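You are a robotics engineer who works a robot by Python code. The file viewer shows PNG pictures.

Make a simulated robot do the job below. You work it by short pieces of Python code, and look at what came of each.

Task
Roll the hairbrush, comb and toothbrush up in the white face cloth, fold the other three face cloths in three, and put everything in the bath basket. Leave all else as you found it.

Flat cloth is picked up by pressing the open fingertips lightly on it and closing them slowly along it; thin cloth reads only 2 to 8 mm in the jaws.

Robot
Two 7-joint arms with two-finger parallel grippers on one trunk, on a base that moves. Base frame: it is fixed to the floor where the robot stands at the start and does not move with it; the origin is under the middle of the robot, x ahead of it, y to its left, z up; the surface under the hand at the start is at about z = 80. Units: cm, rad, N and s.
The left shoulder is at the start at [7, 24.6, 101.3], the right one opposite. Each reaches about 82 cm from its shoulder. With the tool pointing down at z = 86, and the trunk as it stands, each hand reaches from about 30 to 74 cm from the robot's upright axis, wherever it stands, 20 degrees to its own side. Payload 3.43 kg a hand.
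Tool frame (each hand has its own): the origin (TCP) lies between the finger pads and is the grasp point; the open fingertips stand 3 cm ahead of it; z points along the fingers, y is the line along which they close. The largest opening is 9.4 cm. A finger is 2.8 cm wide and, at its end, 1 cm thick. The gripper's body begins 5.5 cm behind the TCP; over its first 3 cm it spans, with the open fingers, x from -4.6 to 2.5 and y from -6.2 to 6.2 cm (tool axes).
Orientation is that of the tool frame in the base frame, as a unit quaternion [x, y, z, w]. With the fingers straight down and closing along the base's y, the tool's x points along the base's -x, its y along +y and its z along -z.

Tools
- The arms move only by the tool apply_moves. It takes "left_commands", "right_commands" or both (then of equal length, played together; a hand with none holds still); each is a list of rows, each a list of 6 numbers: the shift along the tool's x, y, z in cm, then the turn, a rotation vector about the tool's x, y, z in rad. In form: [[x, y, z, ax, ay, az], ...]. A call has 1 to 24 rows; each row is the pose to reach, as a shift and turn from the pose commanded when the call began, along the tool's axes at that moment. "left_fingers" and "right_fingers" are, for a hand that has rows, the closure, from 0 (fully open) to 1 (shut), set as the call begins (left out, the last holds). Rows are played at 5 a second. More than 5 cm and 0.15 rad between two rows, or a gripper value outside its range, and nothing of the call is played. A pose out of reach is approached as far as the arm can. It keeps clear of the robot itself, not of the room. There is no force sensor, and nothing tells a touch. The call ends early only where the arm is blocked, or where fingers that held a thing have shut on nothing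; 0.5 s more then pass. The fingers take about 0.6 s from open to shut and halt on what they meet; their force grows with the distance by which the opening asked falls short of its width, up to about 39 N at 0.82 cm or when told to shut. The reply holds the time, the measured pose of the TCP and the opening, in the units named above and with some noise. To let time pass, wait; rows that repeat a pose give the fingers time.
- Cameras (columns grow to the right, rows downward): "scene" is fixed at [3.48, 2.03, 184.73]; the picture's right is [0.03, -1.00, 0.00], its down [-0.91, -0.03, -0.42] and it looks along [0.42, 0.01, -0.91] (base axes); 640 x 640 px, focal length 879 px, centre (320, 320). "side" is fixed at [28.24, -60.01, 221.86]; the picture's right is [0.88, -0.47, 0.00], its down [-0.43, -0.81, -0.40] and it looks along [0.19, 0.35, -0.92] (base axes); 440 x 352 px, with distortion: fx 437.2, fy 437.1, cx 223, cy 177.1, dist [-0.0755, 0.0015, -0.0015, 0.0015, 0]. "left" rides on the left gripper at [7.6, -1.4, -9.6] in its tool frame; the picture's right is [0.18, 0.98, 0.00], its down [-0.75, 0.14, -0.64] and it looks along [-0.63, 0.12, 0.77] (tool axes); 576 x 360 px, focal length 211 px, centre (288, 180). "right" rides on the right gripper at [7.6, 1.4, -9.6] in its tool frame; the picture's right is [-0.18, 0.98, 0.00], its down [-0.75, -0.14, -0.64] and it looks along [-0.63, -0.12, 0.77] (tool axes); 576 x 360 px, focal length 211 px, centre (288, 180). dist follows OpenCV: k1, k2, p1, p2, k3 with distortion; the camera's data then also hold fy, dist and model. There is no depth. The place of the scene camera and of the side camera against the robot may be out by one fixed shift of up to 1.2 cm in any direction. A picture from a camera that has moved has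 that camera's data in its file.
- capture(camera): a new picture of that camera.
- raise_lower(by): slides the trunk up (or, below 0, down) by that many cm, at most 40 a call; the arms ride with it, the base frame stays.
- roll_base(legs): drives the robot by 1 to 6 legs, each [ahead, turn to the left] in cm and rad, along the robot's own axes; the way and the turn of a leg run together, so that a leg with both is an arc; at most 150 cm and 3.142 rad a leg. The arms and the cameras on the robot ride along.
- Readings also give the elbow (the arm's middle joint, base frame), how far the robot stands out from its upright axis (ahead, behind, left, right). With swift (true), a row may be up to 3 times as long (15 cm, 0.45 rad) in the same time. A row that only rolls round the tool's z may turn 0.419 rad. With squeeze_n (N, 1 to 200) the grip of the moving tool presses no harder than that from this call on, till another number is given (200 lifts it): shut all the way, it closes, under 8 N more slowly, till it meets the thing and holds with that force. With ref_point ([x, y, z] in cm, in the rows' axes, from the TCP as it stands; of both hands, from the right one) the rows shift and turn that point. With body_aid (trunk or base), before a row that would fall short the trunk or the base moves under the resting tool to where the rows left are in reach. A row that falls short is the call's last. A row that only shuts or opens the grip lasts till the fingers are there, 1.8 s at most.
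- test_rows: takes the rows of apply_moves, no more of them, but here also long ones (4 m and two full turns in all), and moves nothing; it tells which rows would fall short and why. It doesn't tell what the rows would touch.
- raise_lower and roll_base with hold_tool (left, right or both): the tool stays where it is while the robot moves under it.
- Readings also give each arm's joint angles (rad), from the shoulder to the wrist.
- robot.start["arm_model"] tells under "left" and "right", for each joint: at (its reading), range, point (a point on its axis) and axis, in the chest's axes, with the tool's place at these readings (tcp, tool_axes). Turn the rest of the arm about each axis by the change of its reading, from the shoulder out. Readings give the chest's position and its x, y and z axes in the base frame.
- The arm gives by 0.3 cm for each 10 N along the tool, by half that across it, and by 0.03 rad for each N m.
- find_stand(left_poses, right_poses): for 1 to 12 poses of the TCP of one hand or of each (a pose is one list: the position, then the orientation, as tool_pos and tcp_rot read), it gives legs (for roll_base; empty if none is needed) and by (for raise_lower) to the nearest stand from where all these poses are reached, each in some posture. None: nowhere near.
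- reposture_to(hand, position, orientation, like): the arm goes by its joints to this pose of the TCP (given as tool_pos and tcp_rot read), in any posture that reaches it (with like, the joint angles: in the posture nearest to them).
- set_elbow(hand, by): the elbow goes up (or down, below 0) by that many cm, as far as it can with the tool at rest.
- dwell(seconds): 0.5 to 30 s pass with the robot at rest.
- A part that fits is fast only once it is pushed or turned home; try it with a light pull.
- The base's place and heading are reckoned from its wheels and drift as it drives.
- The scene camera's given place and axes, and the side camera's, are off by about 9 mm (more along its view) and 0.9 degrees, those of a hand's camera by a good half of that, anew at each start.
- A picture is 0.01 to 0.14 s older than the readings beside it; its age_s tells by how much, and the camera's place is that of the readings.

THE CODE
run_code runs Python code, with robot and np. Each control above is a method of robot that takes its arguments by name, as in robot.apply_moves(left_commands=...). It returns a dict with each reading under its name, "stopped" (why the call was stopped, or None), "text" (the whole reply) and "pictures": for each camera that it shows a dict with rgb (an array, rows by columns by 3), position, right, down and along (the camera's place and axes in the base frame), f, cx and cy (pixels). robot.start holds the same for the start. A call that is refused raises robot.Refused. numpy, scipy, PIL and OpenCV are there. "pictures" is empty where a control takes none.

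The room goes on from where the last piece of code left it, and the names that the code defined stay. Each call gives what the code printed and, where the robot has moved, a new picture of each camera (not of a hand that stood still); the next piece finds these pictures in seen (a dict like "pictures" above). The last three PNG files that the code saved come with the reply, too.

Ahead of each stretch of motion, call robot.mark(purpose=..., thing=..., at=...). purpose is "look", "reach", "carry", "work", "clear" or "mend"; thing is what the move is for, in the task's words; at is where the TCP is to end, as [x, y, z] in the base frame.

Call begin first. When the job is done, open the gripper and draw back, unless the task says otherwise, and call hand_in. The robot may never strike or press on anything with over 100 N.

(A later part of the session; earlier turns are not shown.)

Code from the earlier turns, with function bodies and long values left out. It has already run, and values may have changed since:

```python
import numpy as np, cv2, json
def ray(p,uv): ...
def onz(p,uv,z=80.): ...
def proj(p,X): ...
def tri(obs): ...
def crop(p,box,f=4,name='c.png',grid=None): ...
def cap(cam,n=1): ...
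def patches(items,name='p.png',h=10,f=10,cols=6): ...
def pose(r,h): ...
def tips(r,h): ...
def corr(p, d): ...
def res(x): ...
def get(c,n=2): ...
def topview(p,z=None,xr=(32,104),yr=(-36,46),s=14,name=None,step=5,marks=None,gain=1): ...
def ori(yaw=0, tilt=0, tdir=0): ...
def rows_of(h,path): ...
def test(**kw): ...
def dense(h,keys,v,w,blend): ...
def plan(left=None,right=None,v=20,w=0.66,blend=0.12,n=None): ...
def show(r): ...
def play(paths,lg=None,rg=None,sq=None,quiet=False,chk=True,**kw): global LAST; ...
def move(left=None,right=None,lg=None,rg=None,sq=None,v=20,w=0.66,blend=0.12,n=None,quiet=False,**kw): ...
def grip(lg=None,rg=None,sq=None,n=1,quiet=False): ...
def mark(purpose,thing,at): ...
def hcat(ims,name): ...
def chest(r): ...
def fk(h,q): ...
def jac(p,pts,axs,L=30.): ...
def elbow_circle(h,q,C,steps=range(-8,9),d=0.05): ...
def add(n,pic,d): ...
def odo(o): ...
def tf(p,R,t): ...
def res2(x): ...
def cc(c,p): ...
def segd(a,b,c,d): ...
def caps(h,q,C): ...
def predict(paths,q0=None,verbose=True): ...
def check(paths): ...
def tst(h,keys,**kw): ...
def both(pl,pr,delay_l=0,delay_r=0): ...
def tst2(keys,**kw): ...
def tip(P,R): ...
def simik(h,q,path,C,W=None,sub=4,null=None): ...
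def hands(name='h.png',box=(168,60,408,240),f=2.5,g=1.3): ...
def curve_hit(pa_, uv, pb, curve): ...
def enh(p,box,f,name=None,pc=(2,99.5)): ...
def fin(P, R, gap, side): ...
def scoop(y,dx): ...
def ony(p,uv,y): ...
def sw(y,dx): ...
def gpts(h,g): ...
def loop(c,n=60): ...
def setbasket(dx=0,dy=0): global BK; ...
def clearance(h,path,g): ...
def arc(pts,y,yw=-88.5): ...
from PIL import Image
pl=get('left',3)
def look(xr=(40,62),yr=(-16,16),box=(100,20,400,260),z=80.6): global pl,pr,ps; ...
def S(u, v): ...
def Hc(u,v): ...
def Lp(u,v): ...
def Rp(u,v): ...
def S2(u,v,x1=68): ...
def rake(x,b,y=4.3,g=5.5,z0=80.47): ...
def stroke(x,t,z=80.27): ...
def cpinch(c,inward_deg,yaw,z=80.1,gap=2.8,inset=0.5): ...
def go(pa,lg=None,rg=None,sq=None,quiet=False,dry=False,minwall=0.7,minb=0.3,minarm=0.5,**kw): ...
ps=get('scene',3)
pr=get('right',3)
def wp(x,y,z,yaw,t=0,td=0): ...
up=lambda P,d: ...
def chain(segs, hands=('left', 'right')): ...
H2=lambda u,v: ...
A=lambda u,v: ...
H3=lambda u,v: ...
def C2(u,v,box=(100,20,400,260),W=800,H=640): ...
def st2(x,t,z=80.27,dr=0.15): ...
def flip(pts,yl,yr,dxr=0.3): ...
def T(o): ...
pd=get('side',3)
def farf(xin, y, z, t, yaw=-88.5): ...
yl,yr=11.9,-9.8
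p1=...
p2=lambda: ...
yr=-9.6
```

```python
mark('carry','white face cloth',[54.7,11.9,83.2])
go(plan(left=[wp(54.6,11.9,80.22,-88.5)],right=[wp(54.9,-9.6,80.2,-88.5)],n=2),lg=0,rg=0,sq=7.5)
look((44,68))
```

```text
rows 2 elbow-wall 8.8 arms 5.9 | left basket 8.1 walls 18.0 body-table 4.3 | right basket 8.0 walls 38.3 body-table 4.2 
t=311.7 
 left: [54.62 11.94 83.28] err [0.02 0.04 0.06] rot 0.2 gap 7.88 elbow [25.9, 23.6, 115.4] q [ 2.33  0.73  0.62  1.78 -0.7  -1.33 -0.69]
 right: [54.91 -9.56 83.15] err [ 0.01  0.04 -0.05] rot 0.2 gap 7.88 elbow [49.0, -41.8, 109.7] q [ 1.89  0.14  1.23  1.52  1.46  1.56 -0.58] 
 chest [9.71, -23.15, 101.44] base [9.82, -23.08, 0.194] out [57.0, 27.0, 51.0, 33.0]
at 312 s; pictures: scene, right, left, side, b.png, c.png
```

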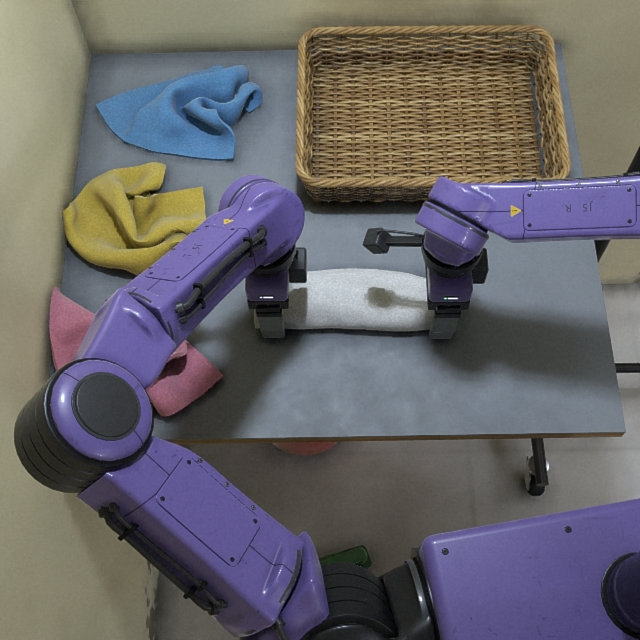

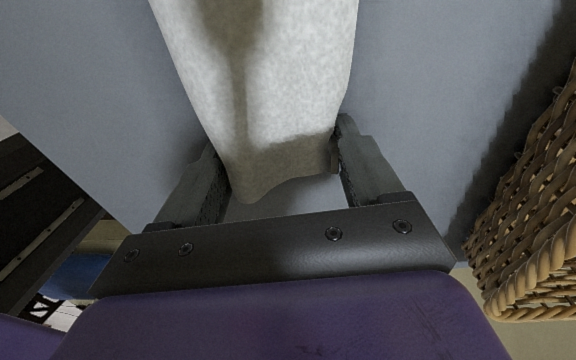

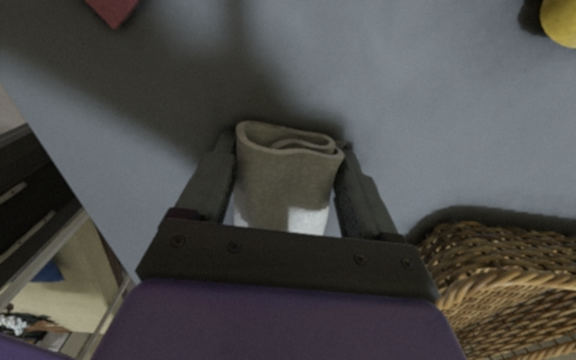

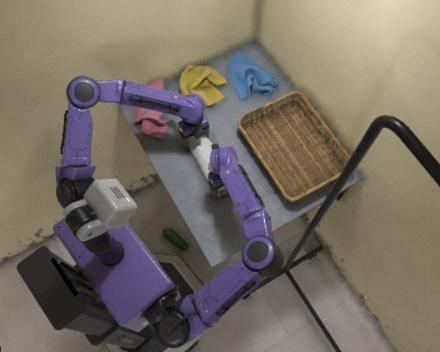

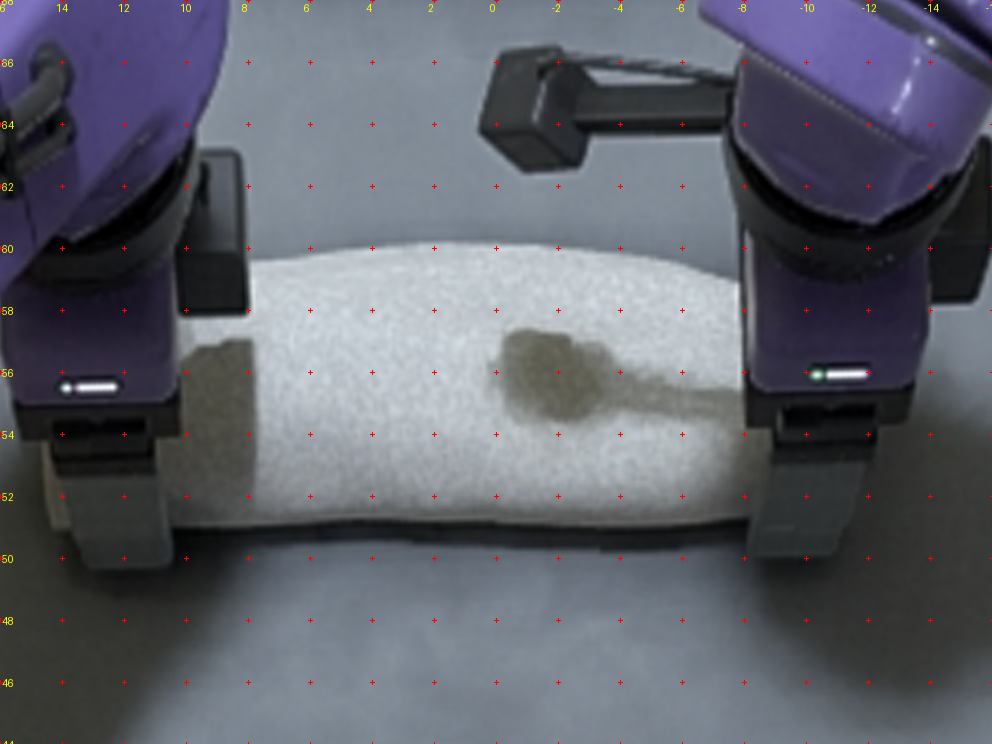

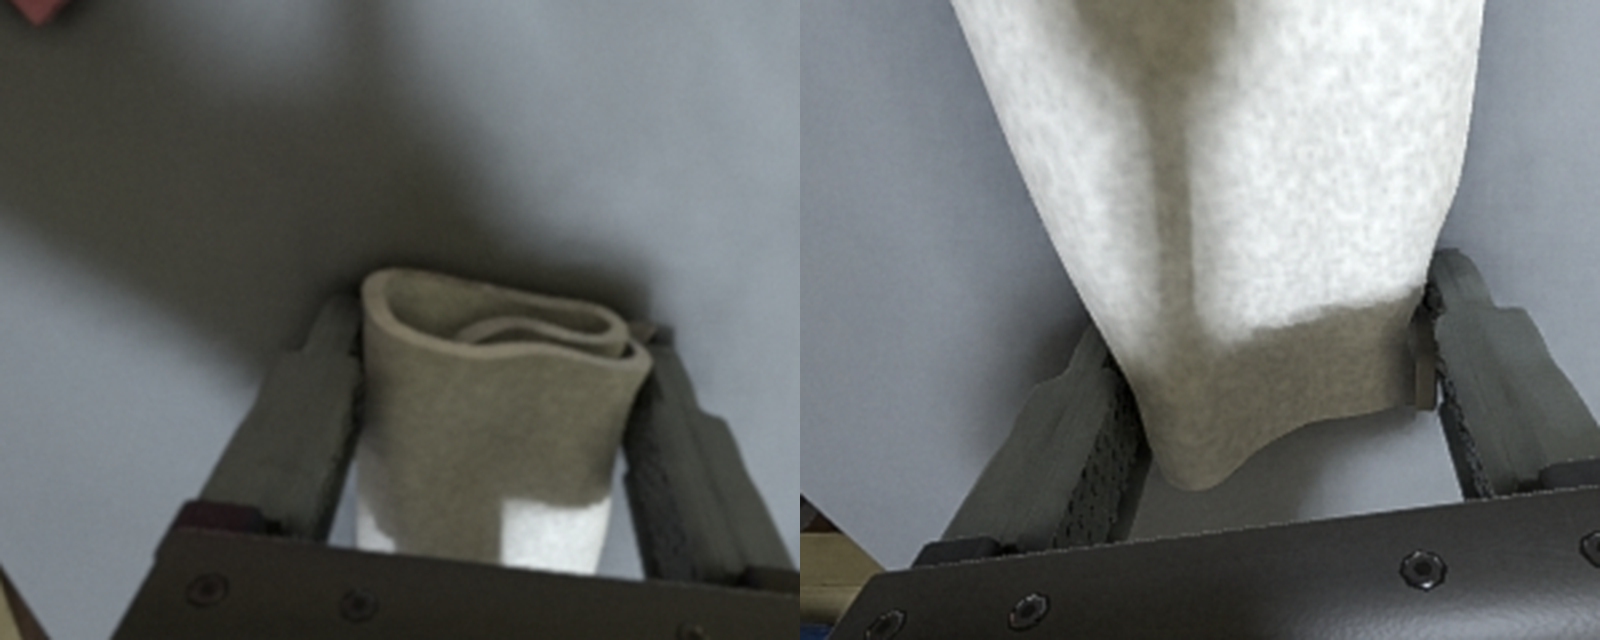

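```python
grip(lg=0,rg=0,sq=20)
look((44,68))
```

```text
t=312.9 
 left: [54.64 11.93 83.32] err [0.04 0.03 0.1 ] rot 0.4 gap 5.37 elbow [25.9, 23.6, 115.4] q [ 2.33  0.73  0.61  1.78 -0.7  -1.33 -0.7 ]
 right: [55.   -9.54 83.09] err [ 0.1   0.06 -0.11] rot 0.2 gap 5.37 elbow [49.1, -41.7, 109.7] q [ 1.89  0.14  1.23  1.51  1.46  1.56 -0.58] 
 chest [9.73, -23.16, 101.44] base [9.82, -23.08, 0.194] out [57.0, 27.0, 51.0, 33.0]
at 314 s; pictures: scene, right, left, side, b.png, c.png
```

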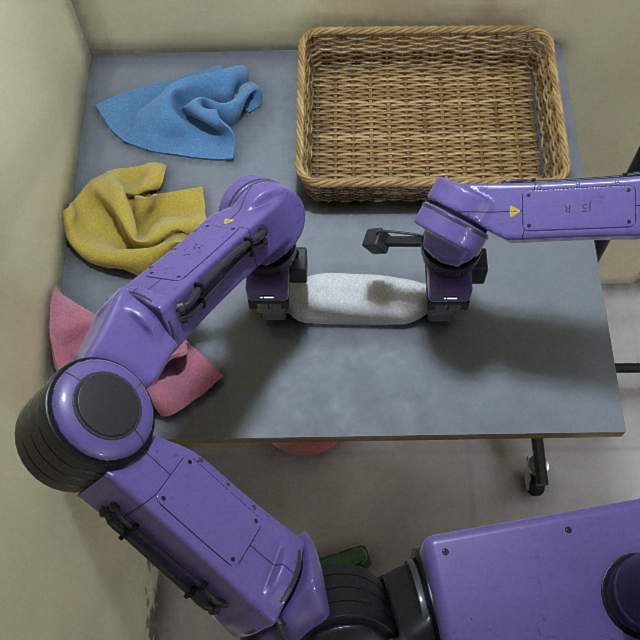

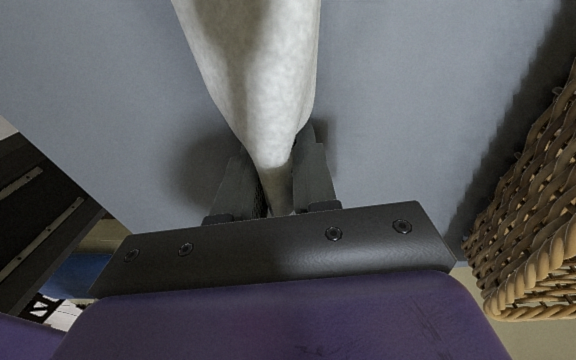

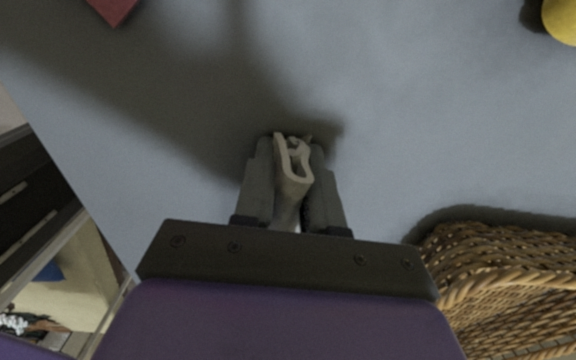

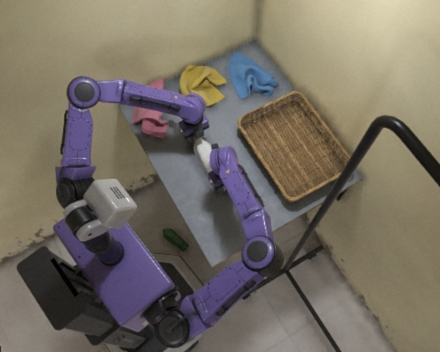

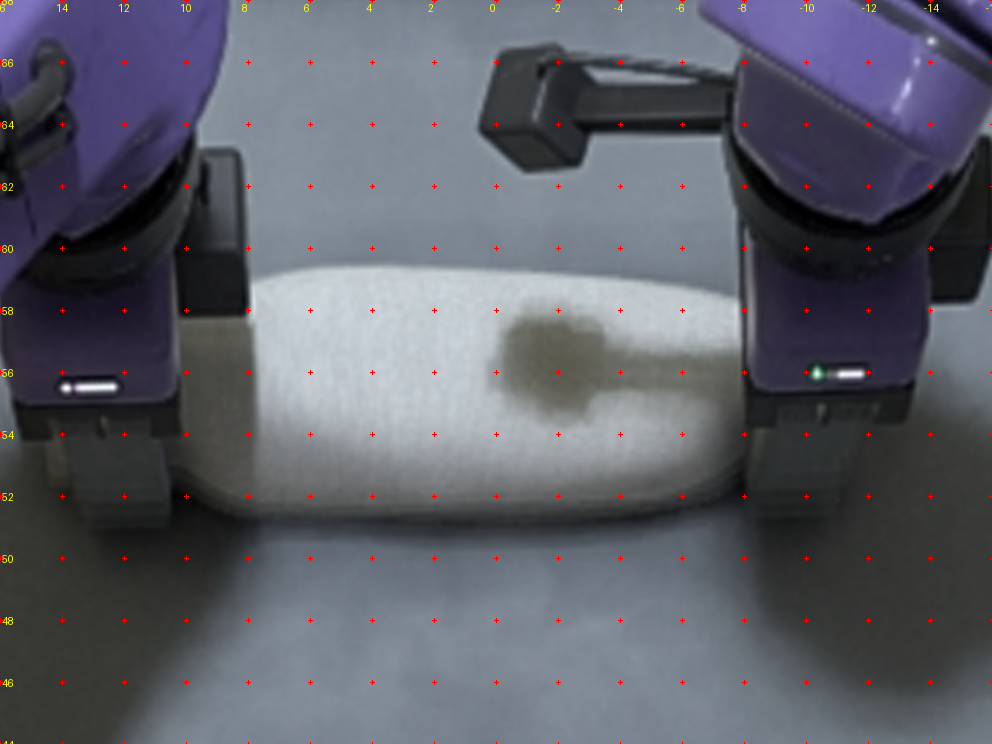

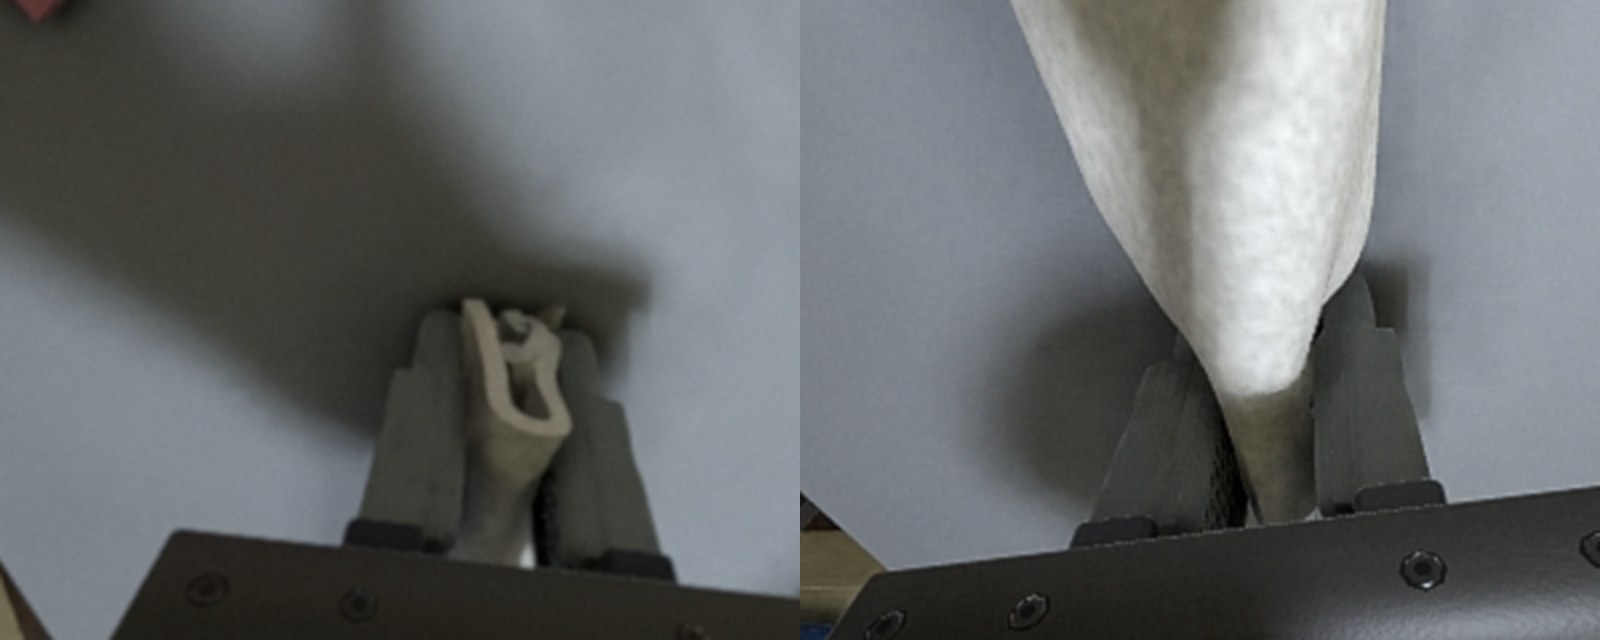

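```python
mark('carry','white face cloth',[77.5,2.2,83.6])
def rl(x,dy,z,t,inw=0.3): return wp(x,11.9+dy-inw,z,-88.5,t),wp(x+0.3,-9.6+dy+inw,z,-88.5,t)
def two(pts): 
    q=[rl(*p) for p in pts];return [a for a,b in q],[b for a,b in q]
pA=lambda:plan(*two([(55.0,-0.3,83,0),(57.5,-2.5,87.5,0)]),v=9)
pB=lambda:plan(*two([(62,-5.5,90,3),(70,-9,90,8),(75.3,-9.7,89,11),(75.8,-9.7,84,8)]),v=13)
pC=lambda:plan(*two([(76,-9.7,81.6,7),(77.6,-9.7,80.9,10)]),v=6)
go(chain([pA,pB,pC]),dry=True,lg=2,rg=2)
go(pA(),lg=0,rg=0,sq=30)
look((46,72),(-18,14))
```

```text
rows 25 elbow-wall 8.9 arms 5.3 | left basket 1.9 walls 18.1 body-table 4.4 | right basket 1.9 walls 18.6 body-table 4.4 
rows 7 elbow-wall 8.9 arms 5.3 | left basket 9.0 walls 18.1 body-table 4.8 | right basket 9.1 walls 36.3 body-table 4.8 
t=316.4 
 left: [57.52  9.09 90.57] err [ 0.02 -0.01  0.07] rot 0.1 gap 1.44 elbow [27.2, 20.7, 117.9] q [ 2.38  0.6   0.7   1.64 -0.48 -1.51 -0.67]
 right: [ 57.88 -11.72  90.39] err [ 0.08  0.08 -0.11] rot 0.3 gap 1.33 elbow [48.0, -43.6, 113.0] q [ 2.02  0.2   1.26  1.45  1.51  1.71 -0.77] 
 chest [9.73, -23.15, 101.39] base [9.82, -23.08, 0.194] out [59.0, 27.0, 48.0, 35.0]
at 316 s; pictures: scene, right, left, side, b.png, c.png
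```

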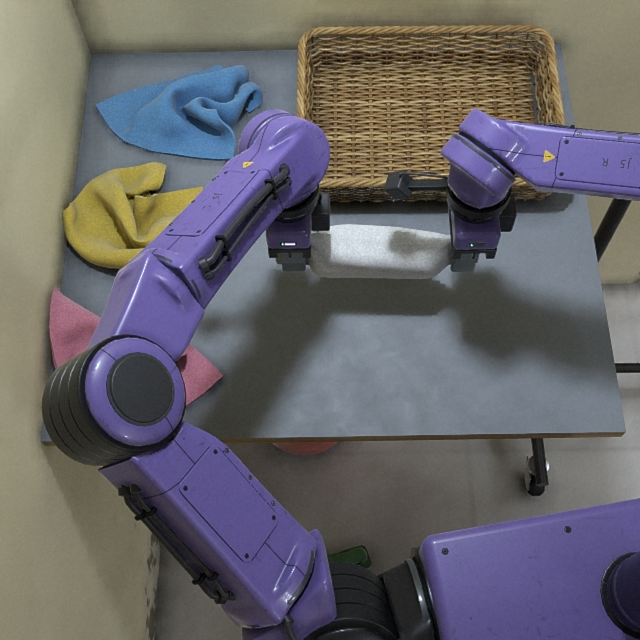

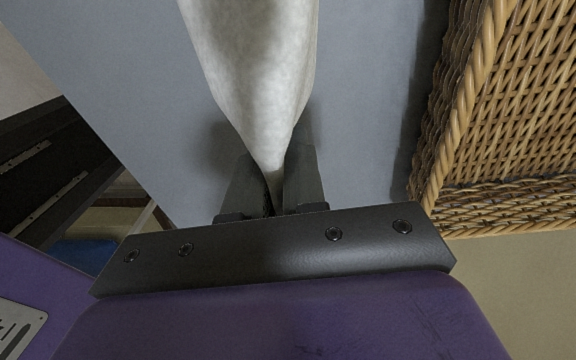

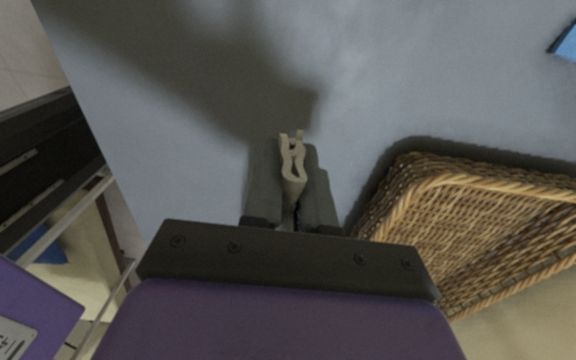

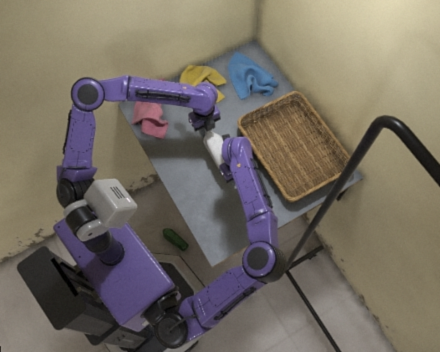

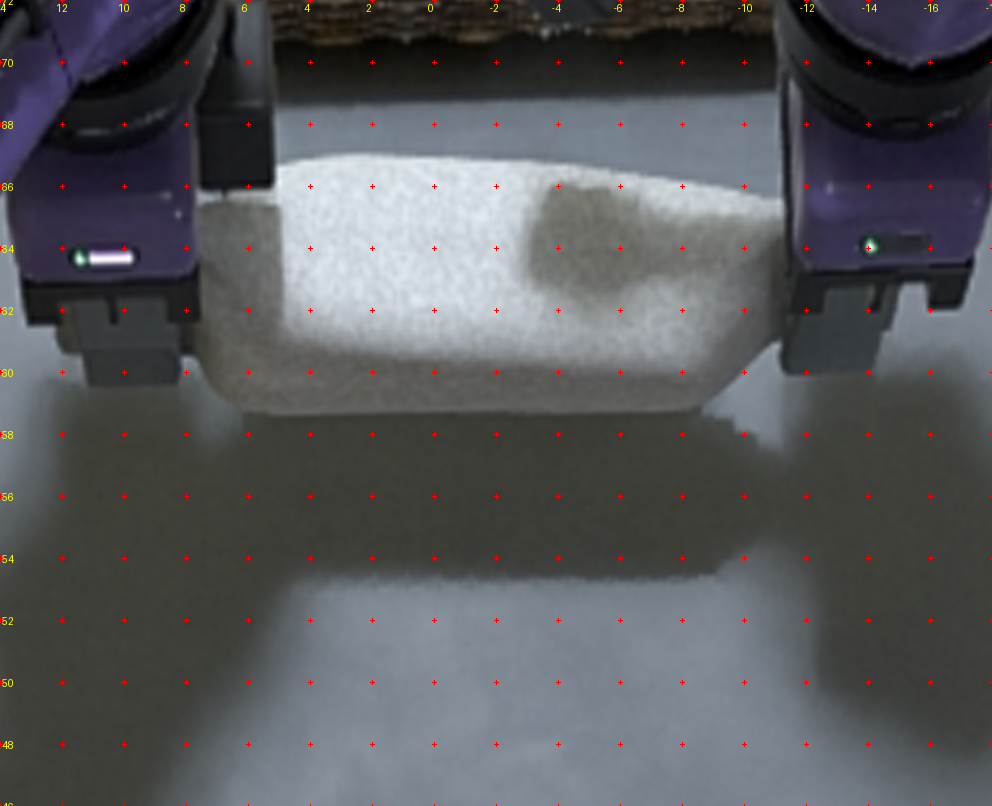

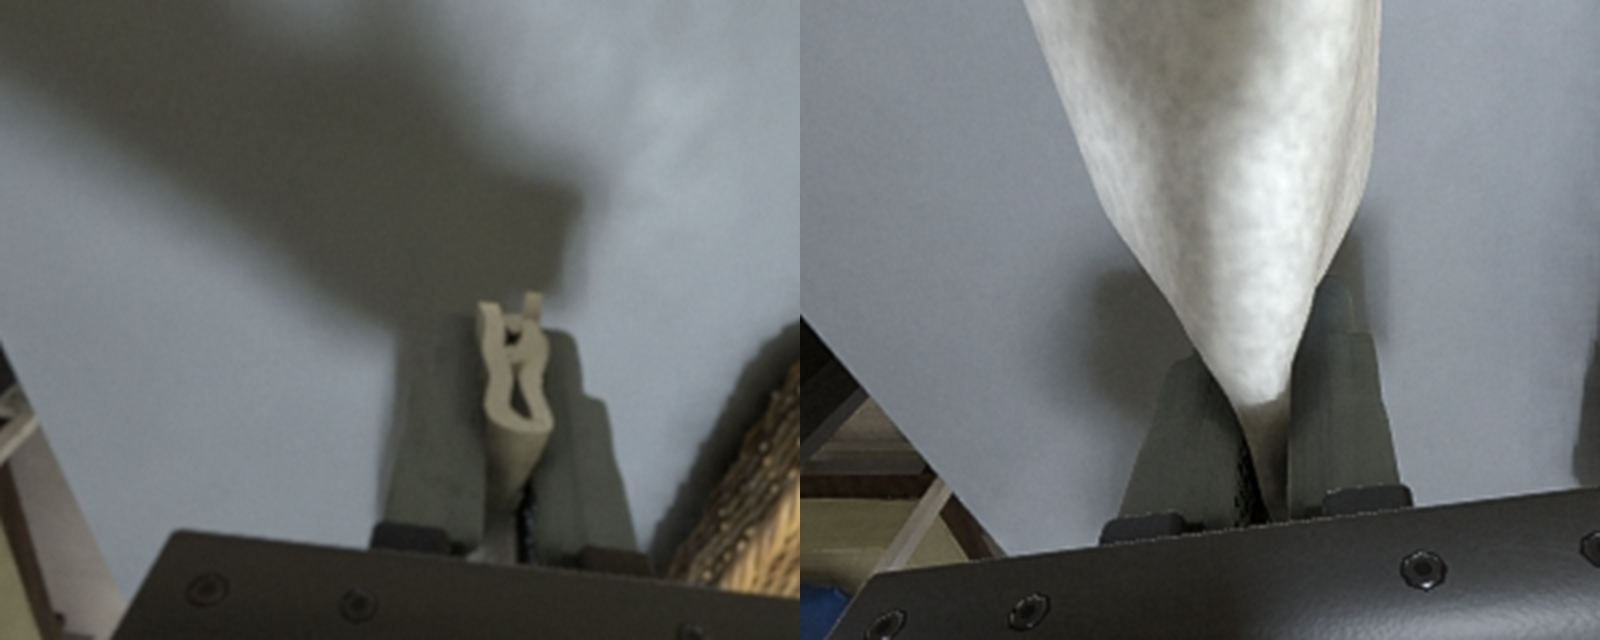

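```python
go(pB())
look((66,98),(-27,11),z=82)
```

```text
rows 12 elbow-wall 12.1 arms 5.3 | left basket 2.4 walls 19.6 body-table 7.7 | right basket 2.4 walls 20.1 body-table 7.7 
t=319.5 
 left: [75.42  1.87 86.94] err [ 0.04 -0.03 -0.03] rot 0.2 gap 1.44 elbow [39.7, 6.9, 108.2] q [ 1.87  0.04  0.83  0.63 -0.38 -1.55 -0.86]
 right: [ 75.72 -18.99  86.81] err [ 0.04  0.01 -0.16] rot 0.5 gap 1.33 elbow [49.5, -42.6, 108.6] q [ 1.86  0.17  1.13  0.93  1.44  1.63 -1.2 ] 
 chest [9.75, -23.15, 101.44] base [9.82, -23.08, 0.194] out [74.0, 27.0, 32.0, 35.0]
at 320 s; pictures: scene, right, left, side, b.png, c.png
```

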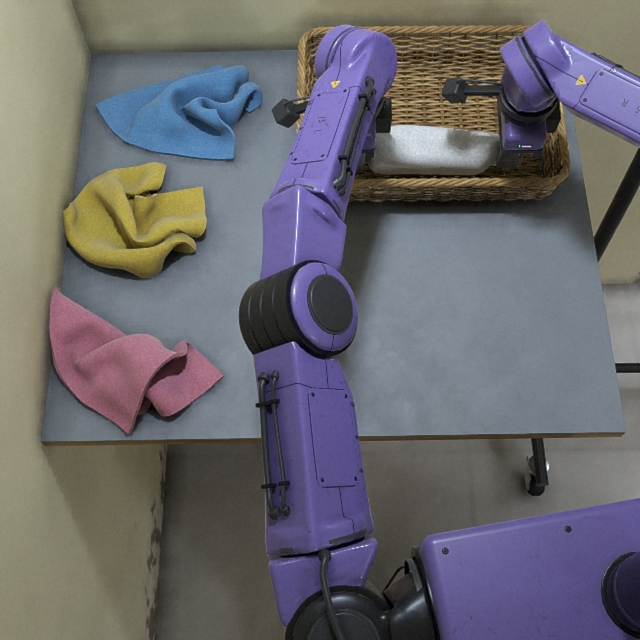

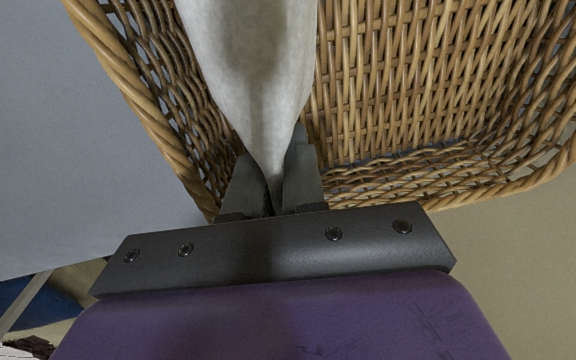

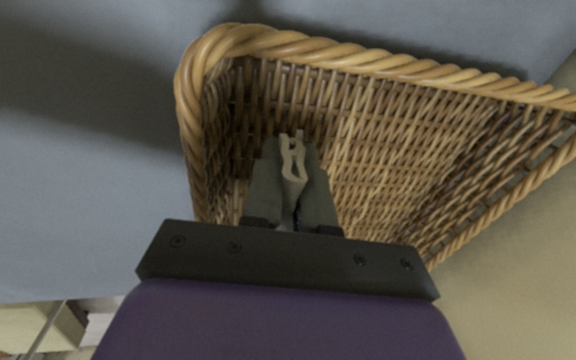

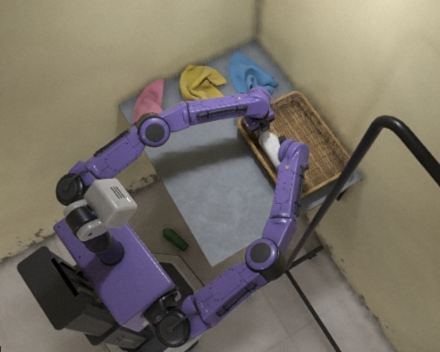

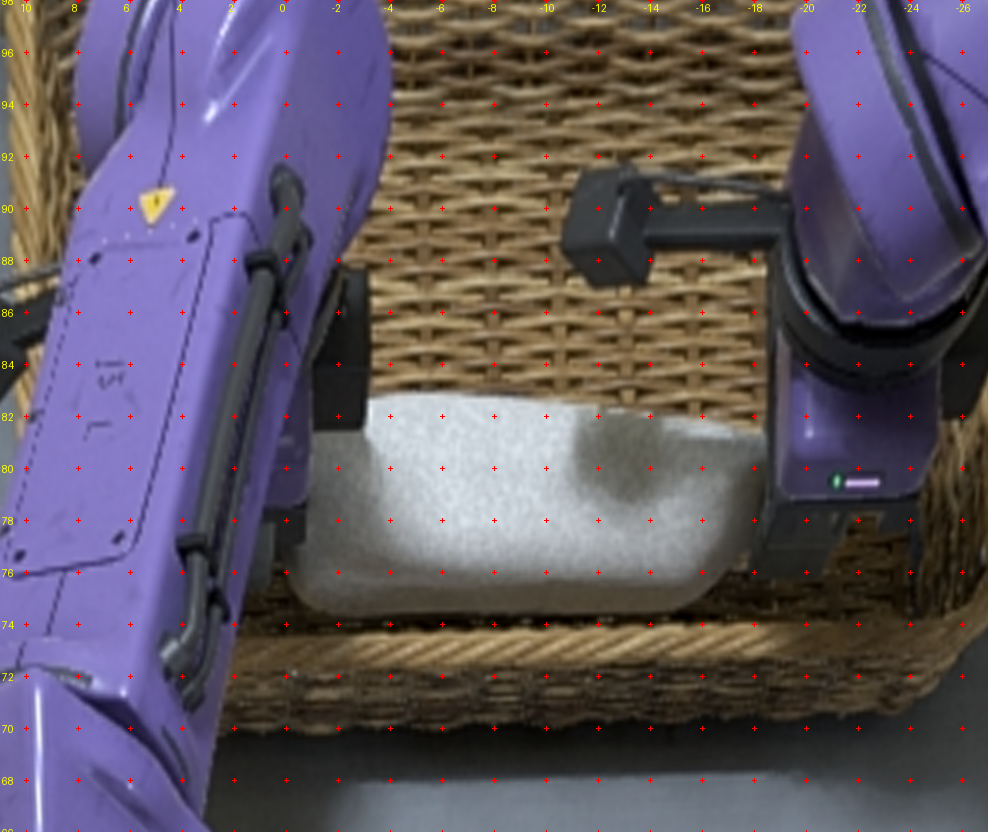

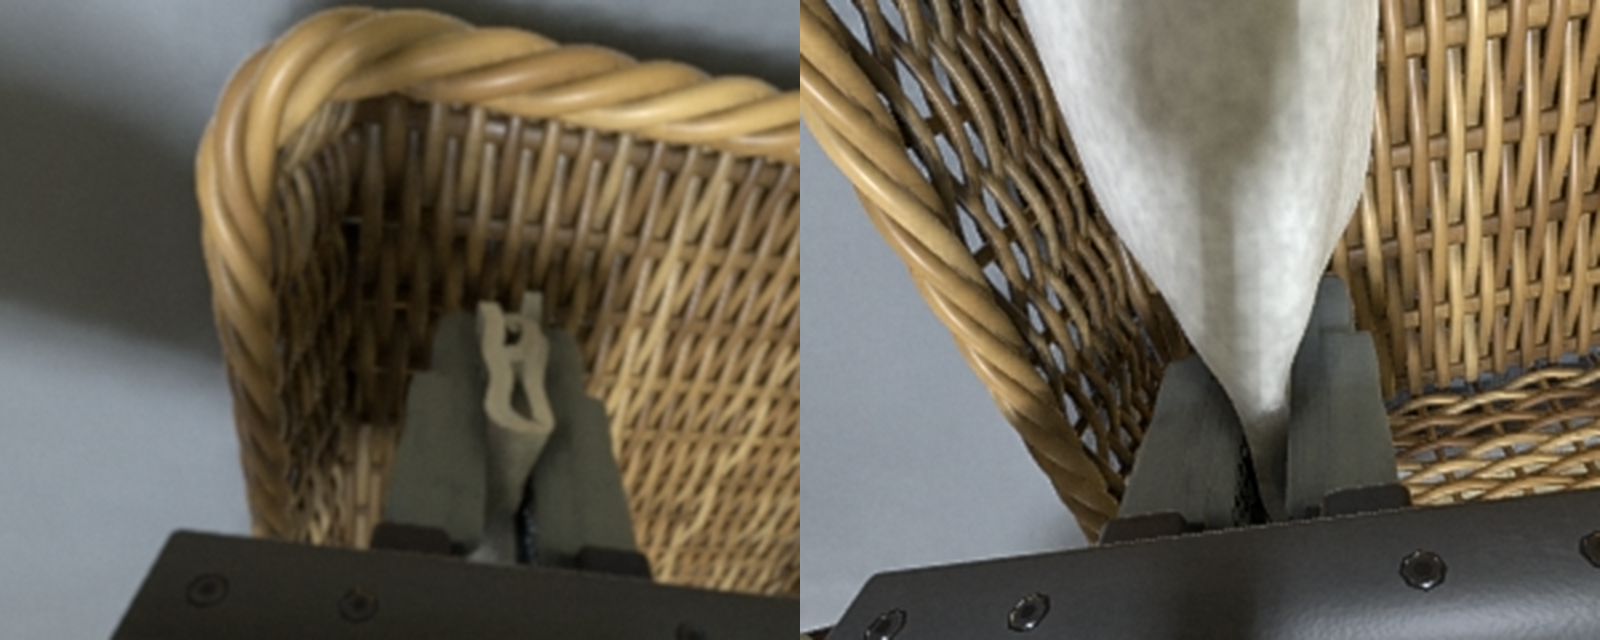

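```python
go(plan(*two([(75.7,-9.7,81.4,6),(76.6,-9.7,80.95,7.5),(77.5,-9.7,80.9,9.5)]),v=6))
look((66,98),(-27,11),z=82)
```

```text
rows 6 elbow-wall 26.0 arms 5.3 | left basket 1.9 walls 18.2 body-table 4.5 | right basket 1.9 walls 18.6 body-table 4.5 
t=321.1 
 left: [76.83  1.84 84.14] err [-0.17 -0.06  0.28] rot 0.2 gap 1.44 elbow [40.4, 5.2, 105.09] q [ 1.77 -0.03  0.82  0.47 -0.39 -1.52 -0.93]
 right: [ 77.22 -18.98  84.05] err [-0.08  0.02  0.19] rot 0.4 gap 1.33 elbow [49.8, -41.6, 106.6] q [ 1.79  0.14  1.13  0.85  1.44  1.56 -1.21] 
 chest [9.6, -23.19, 101.46] base [9.82, -23.08, 0.194] out [75.0, 27.0, 31.0, 34.0]
at 325 s; pictures: scene, right, left, side, b.png, c.png
```

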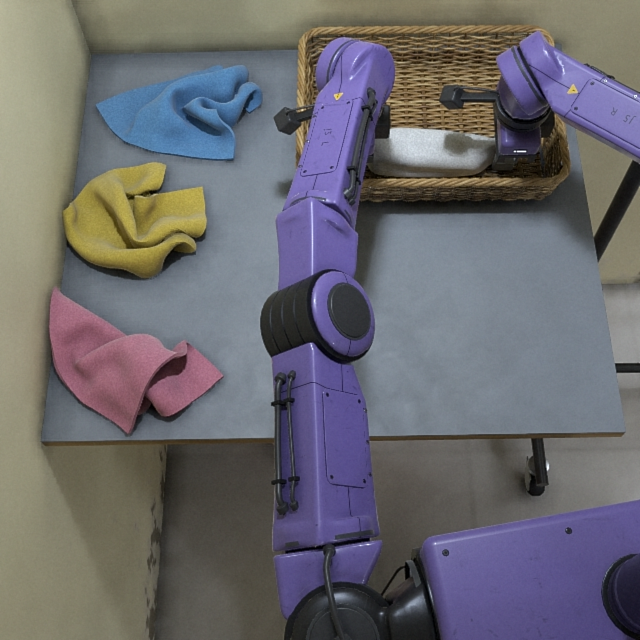

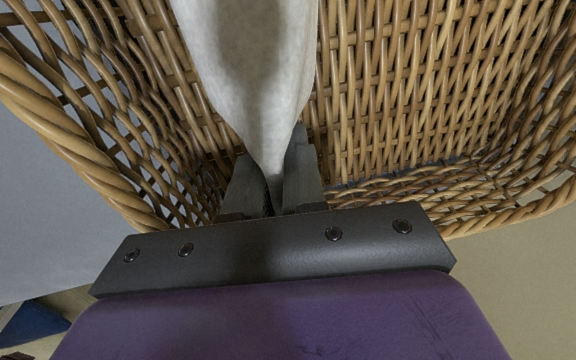

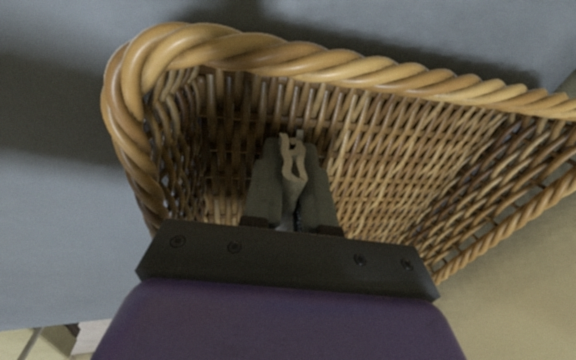

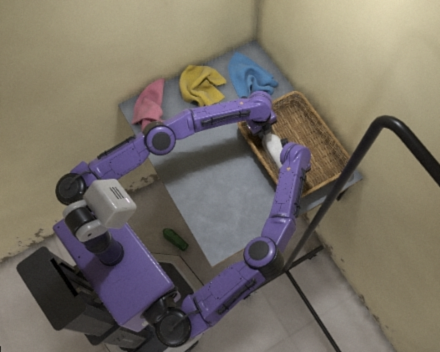

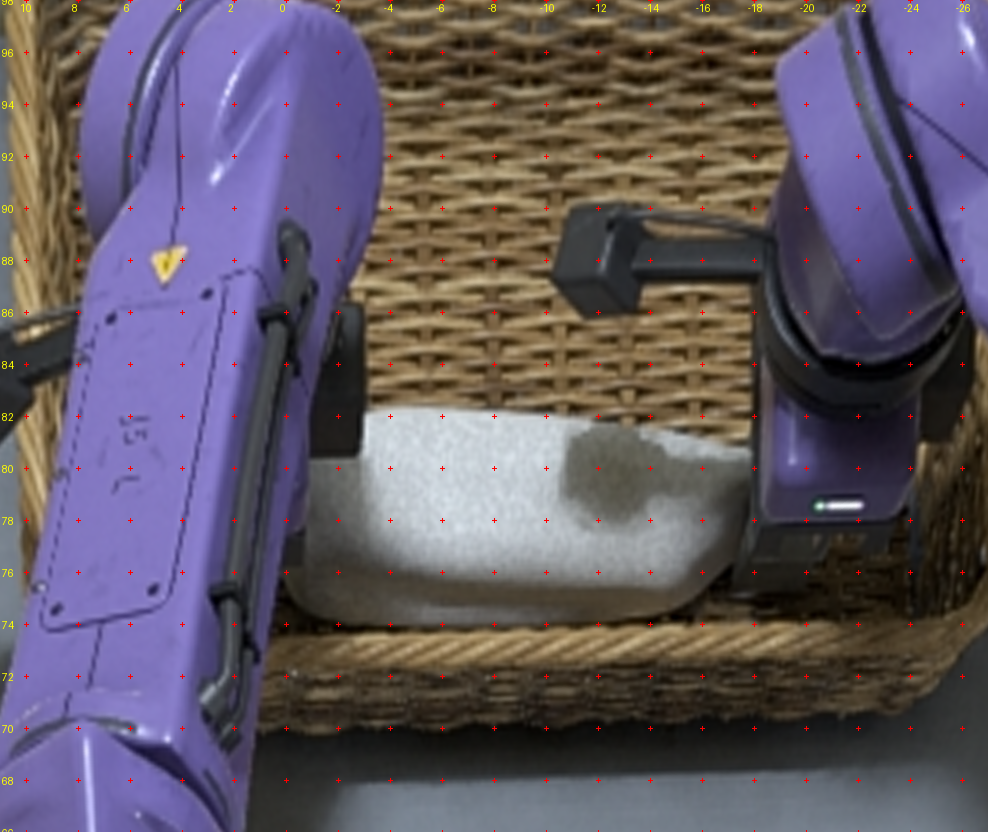

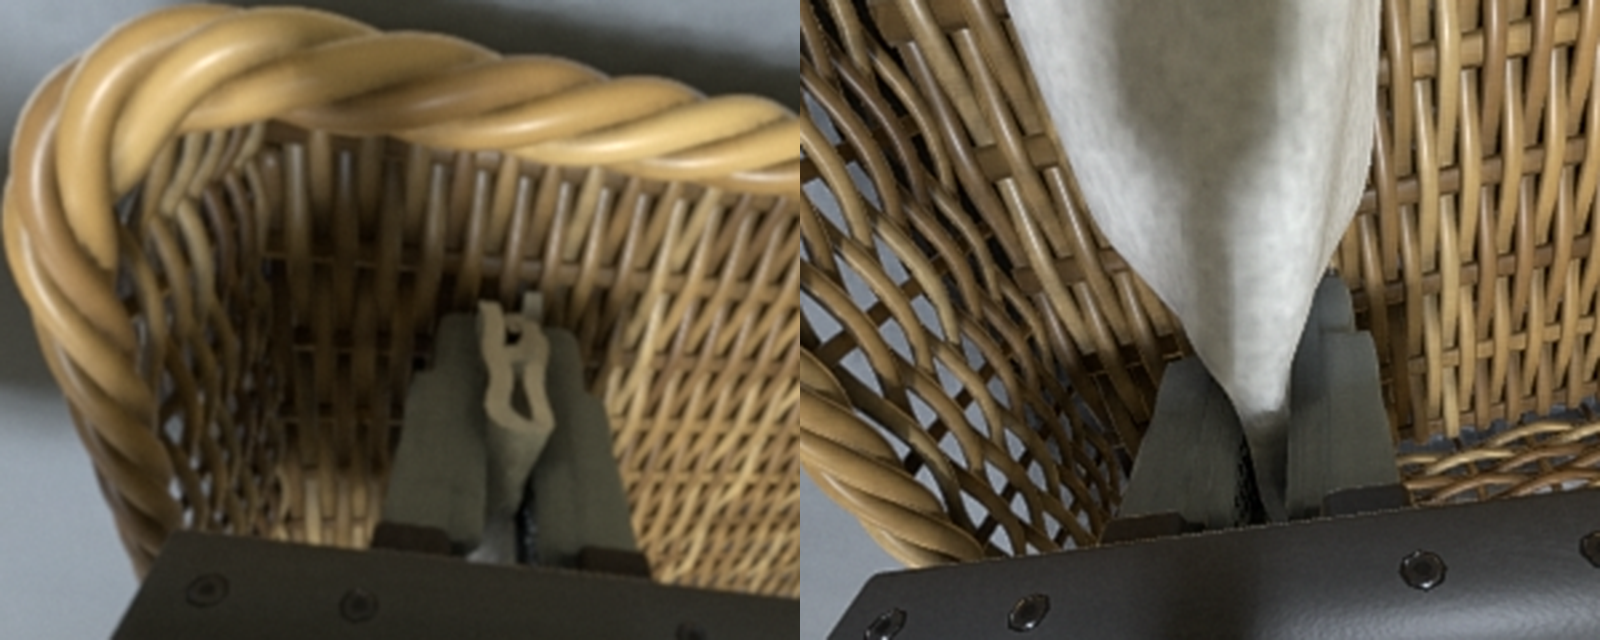

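```python
mark('clear','white face cloth',[74,2.5,93])
go(plan(*two([(77.3,-9.7,81.45,9)]),n=1),quiet=True)
go(plan(*two([(77.1,-9.7,81.6,8.5)]),n=3),lg=4.6,rg=4.6,quiet=True)
look((66,98),(-27,11),z=82)
```

```text
rows 1 elbow-wall 28.4 arms 5.3 | left basket 2.5 walls 18.3 body-table 5.1 | right basket 2.5 walls 18.7 body-table 5.1 
rows 3 elbow-wall 27.9 arms 5.3 | left basket 1.6 walls 18.3 body-table 4.9 | right basket 1.5 walls 18.8 body-table 4.9
at 329 s; pictures: scene, right, left, side, b.png, c.png
```

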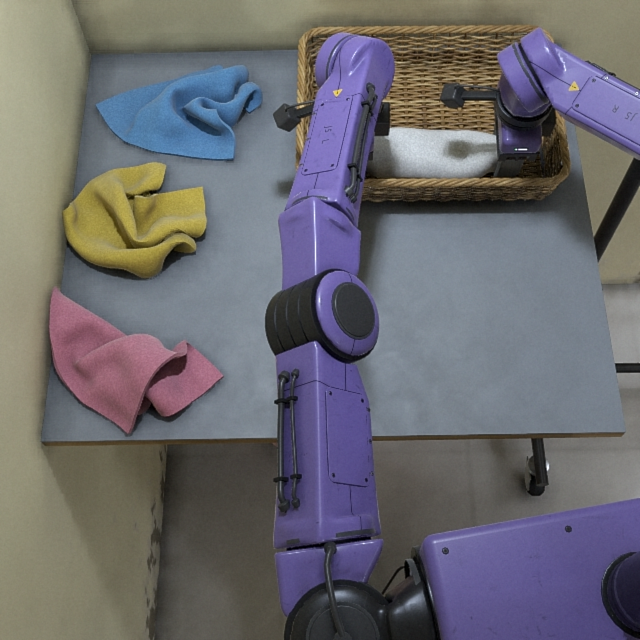

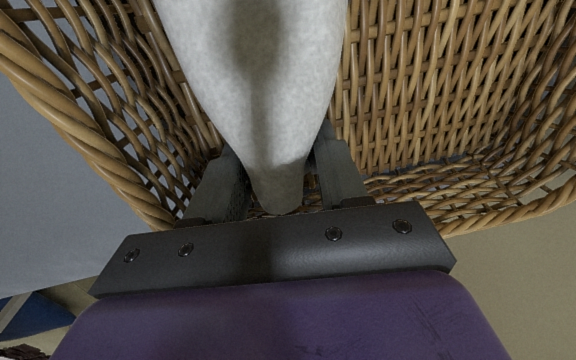

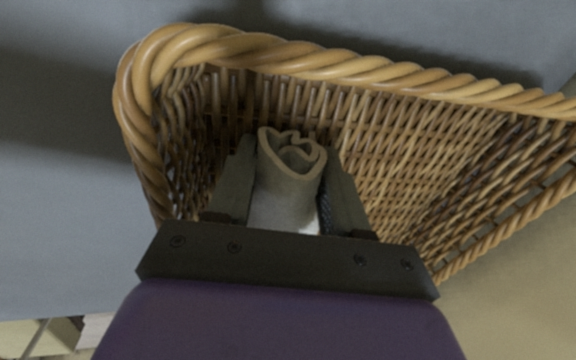

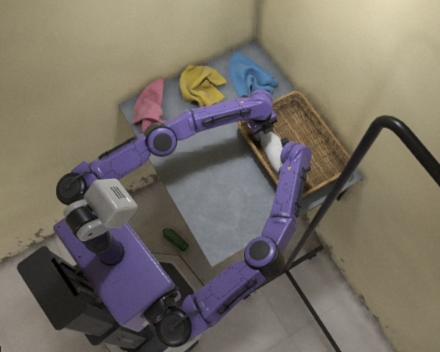

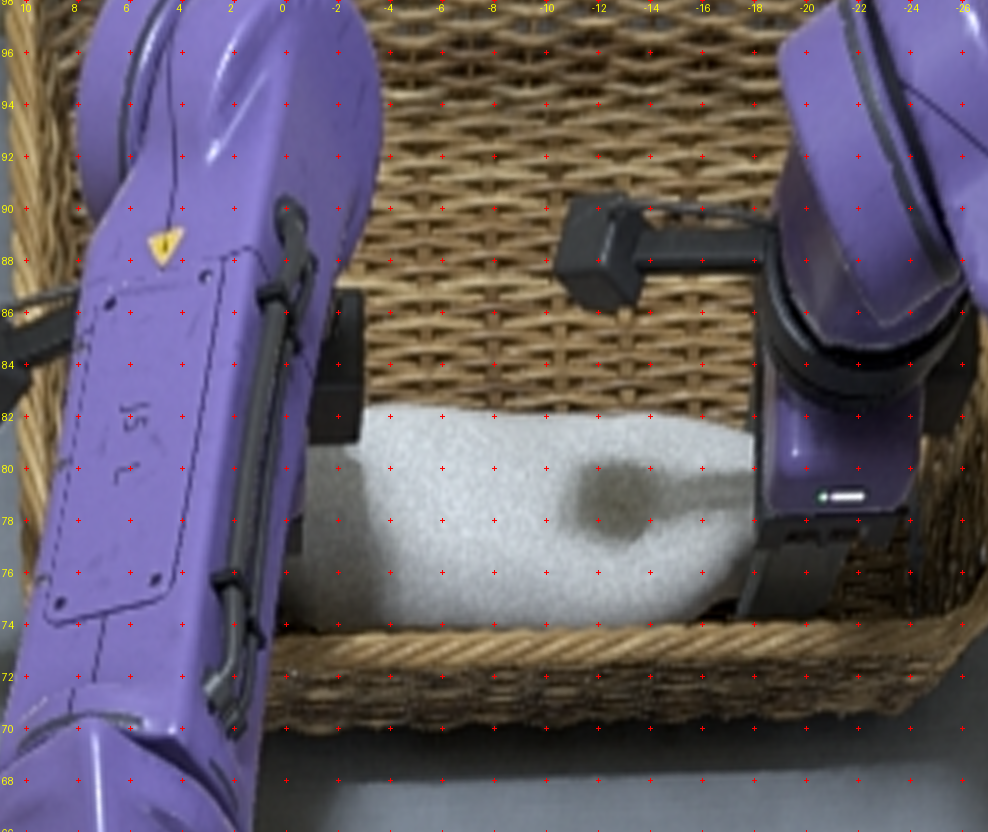

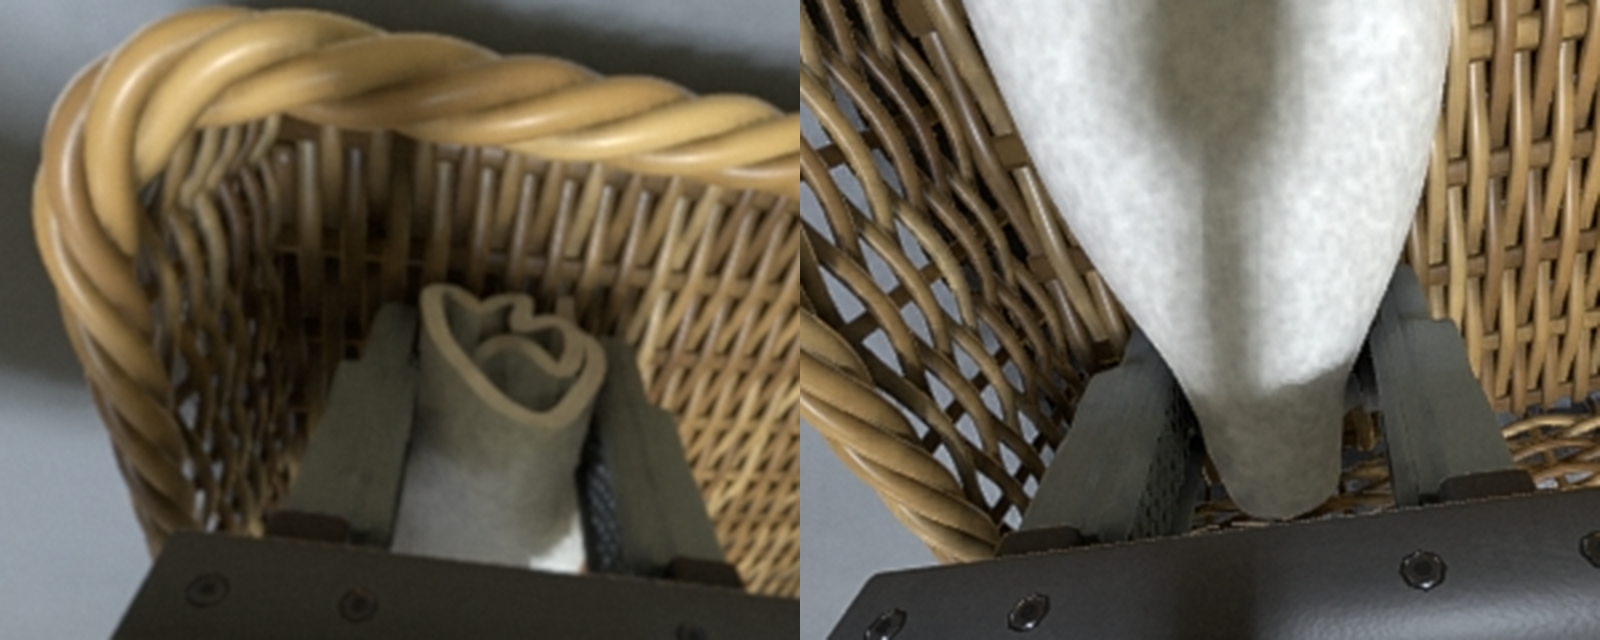

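```python
go(plan(left=[wp(77.5,2.4,81.9,-88.5,9.5)],right=[wp(77.7,-19.4,81.8,-88.5,8)],n=2),lg=6.4,rg=6.4,quiet=True)
go(plan(left=[wp(77.5,3.8,84.5,-88.5,11),wp(75.5,4.5,89.5,-88.5,11)],right=[wp(77.7,-20.6,84.5,-88.5,8),wp(76,-21,89.5,-88.5,8)],v=10))
look((66,98),(-27,11),z=82)
```

```text
rows 2 elbow-wall 27.7 arms 5.8 | left basket 0.9 walls 17.8 body-table 5.0 | right basket 0.8 walls 18.3 body-table 5.0 
rows 6 elbow-wall 23.6 arms 6.8 | left basket 1.1 walls 17.8 body-table 5.6 | right basket 1.1 walls 18.3 body-table 5.7 
t=331.3 
 left: [74.98  4.57 92.45] err [0.05 0.07 0.01] rot 0.1 gap 6.44 elbow [38.1, 9.5, 111.4] q [ 1.98  0.14  0.87  0.73 -0.41 -1.57 -0.86]
 right: [ 75.71 -20.94  92.33] err [ 0.13  0.06 -0.14] rot 0.3 gap 6.44 elbow [48.8, -44.1, 111.3] q [ 1.96  0.22  1.13  0.95  1.45  1.72 -1.28] 
 chest [9.74, -23.15, 101.48] base [9.82, -23.08, 0.194] out [74.0, 27.0, 34.0, 36.0]
at 331 s; pictures: scene, right, left, side, b.png, c.png
```

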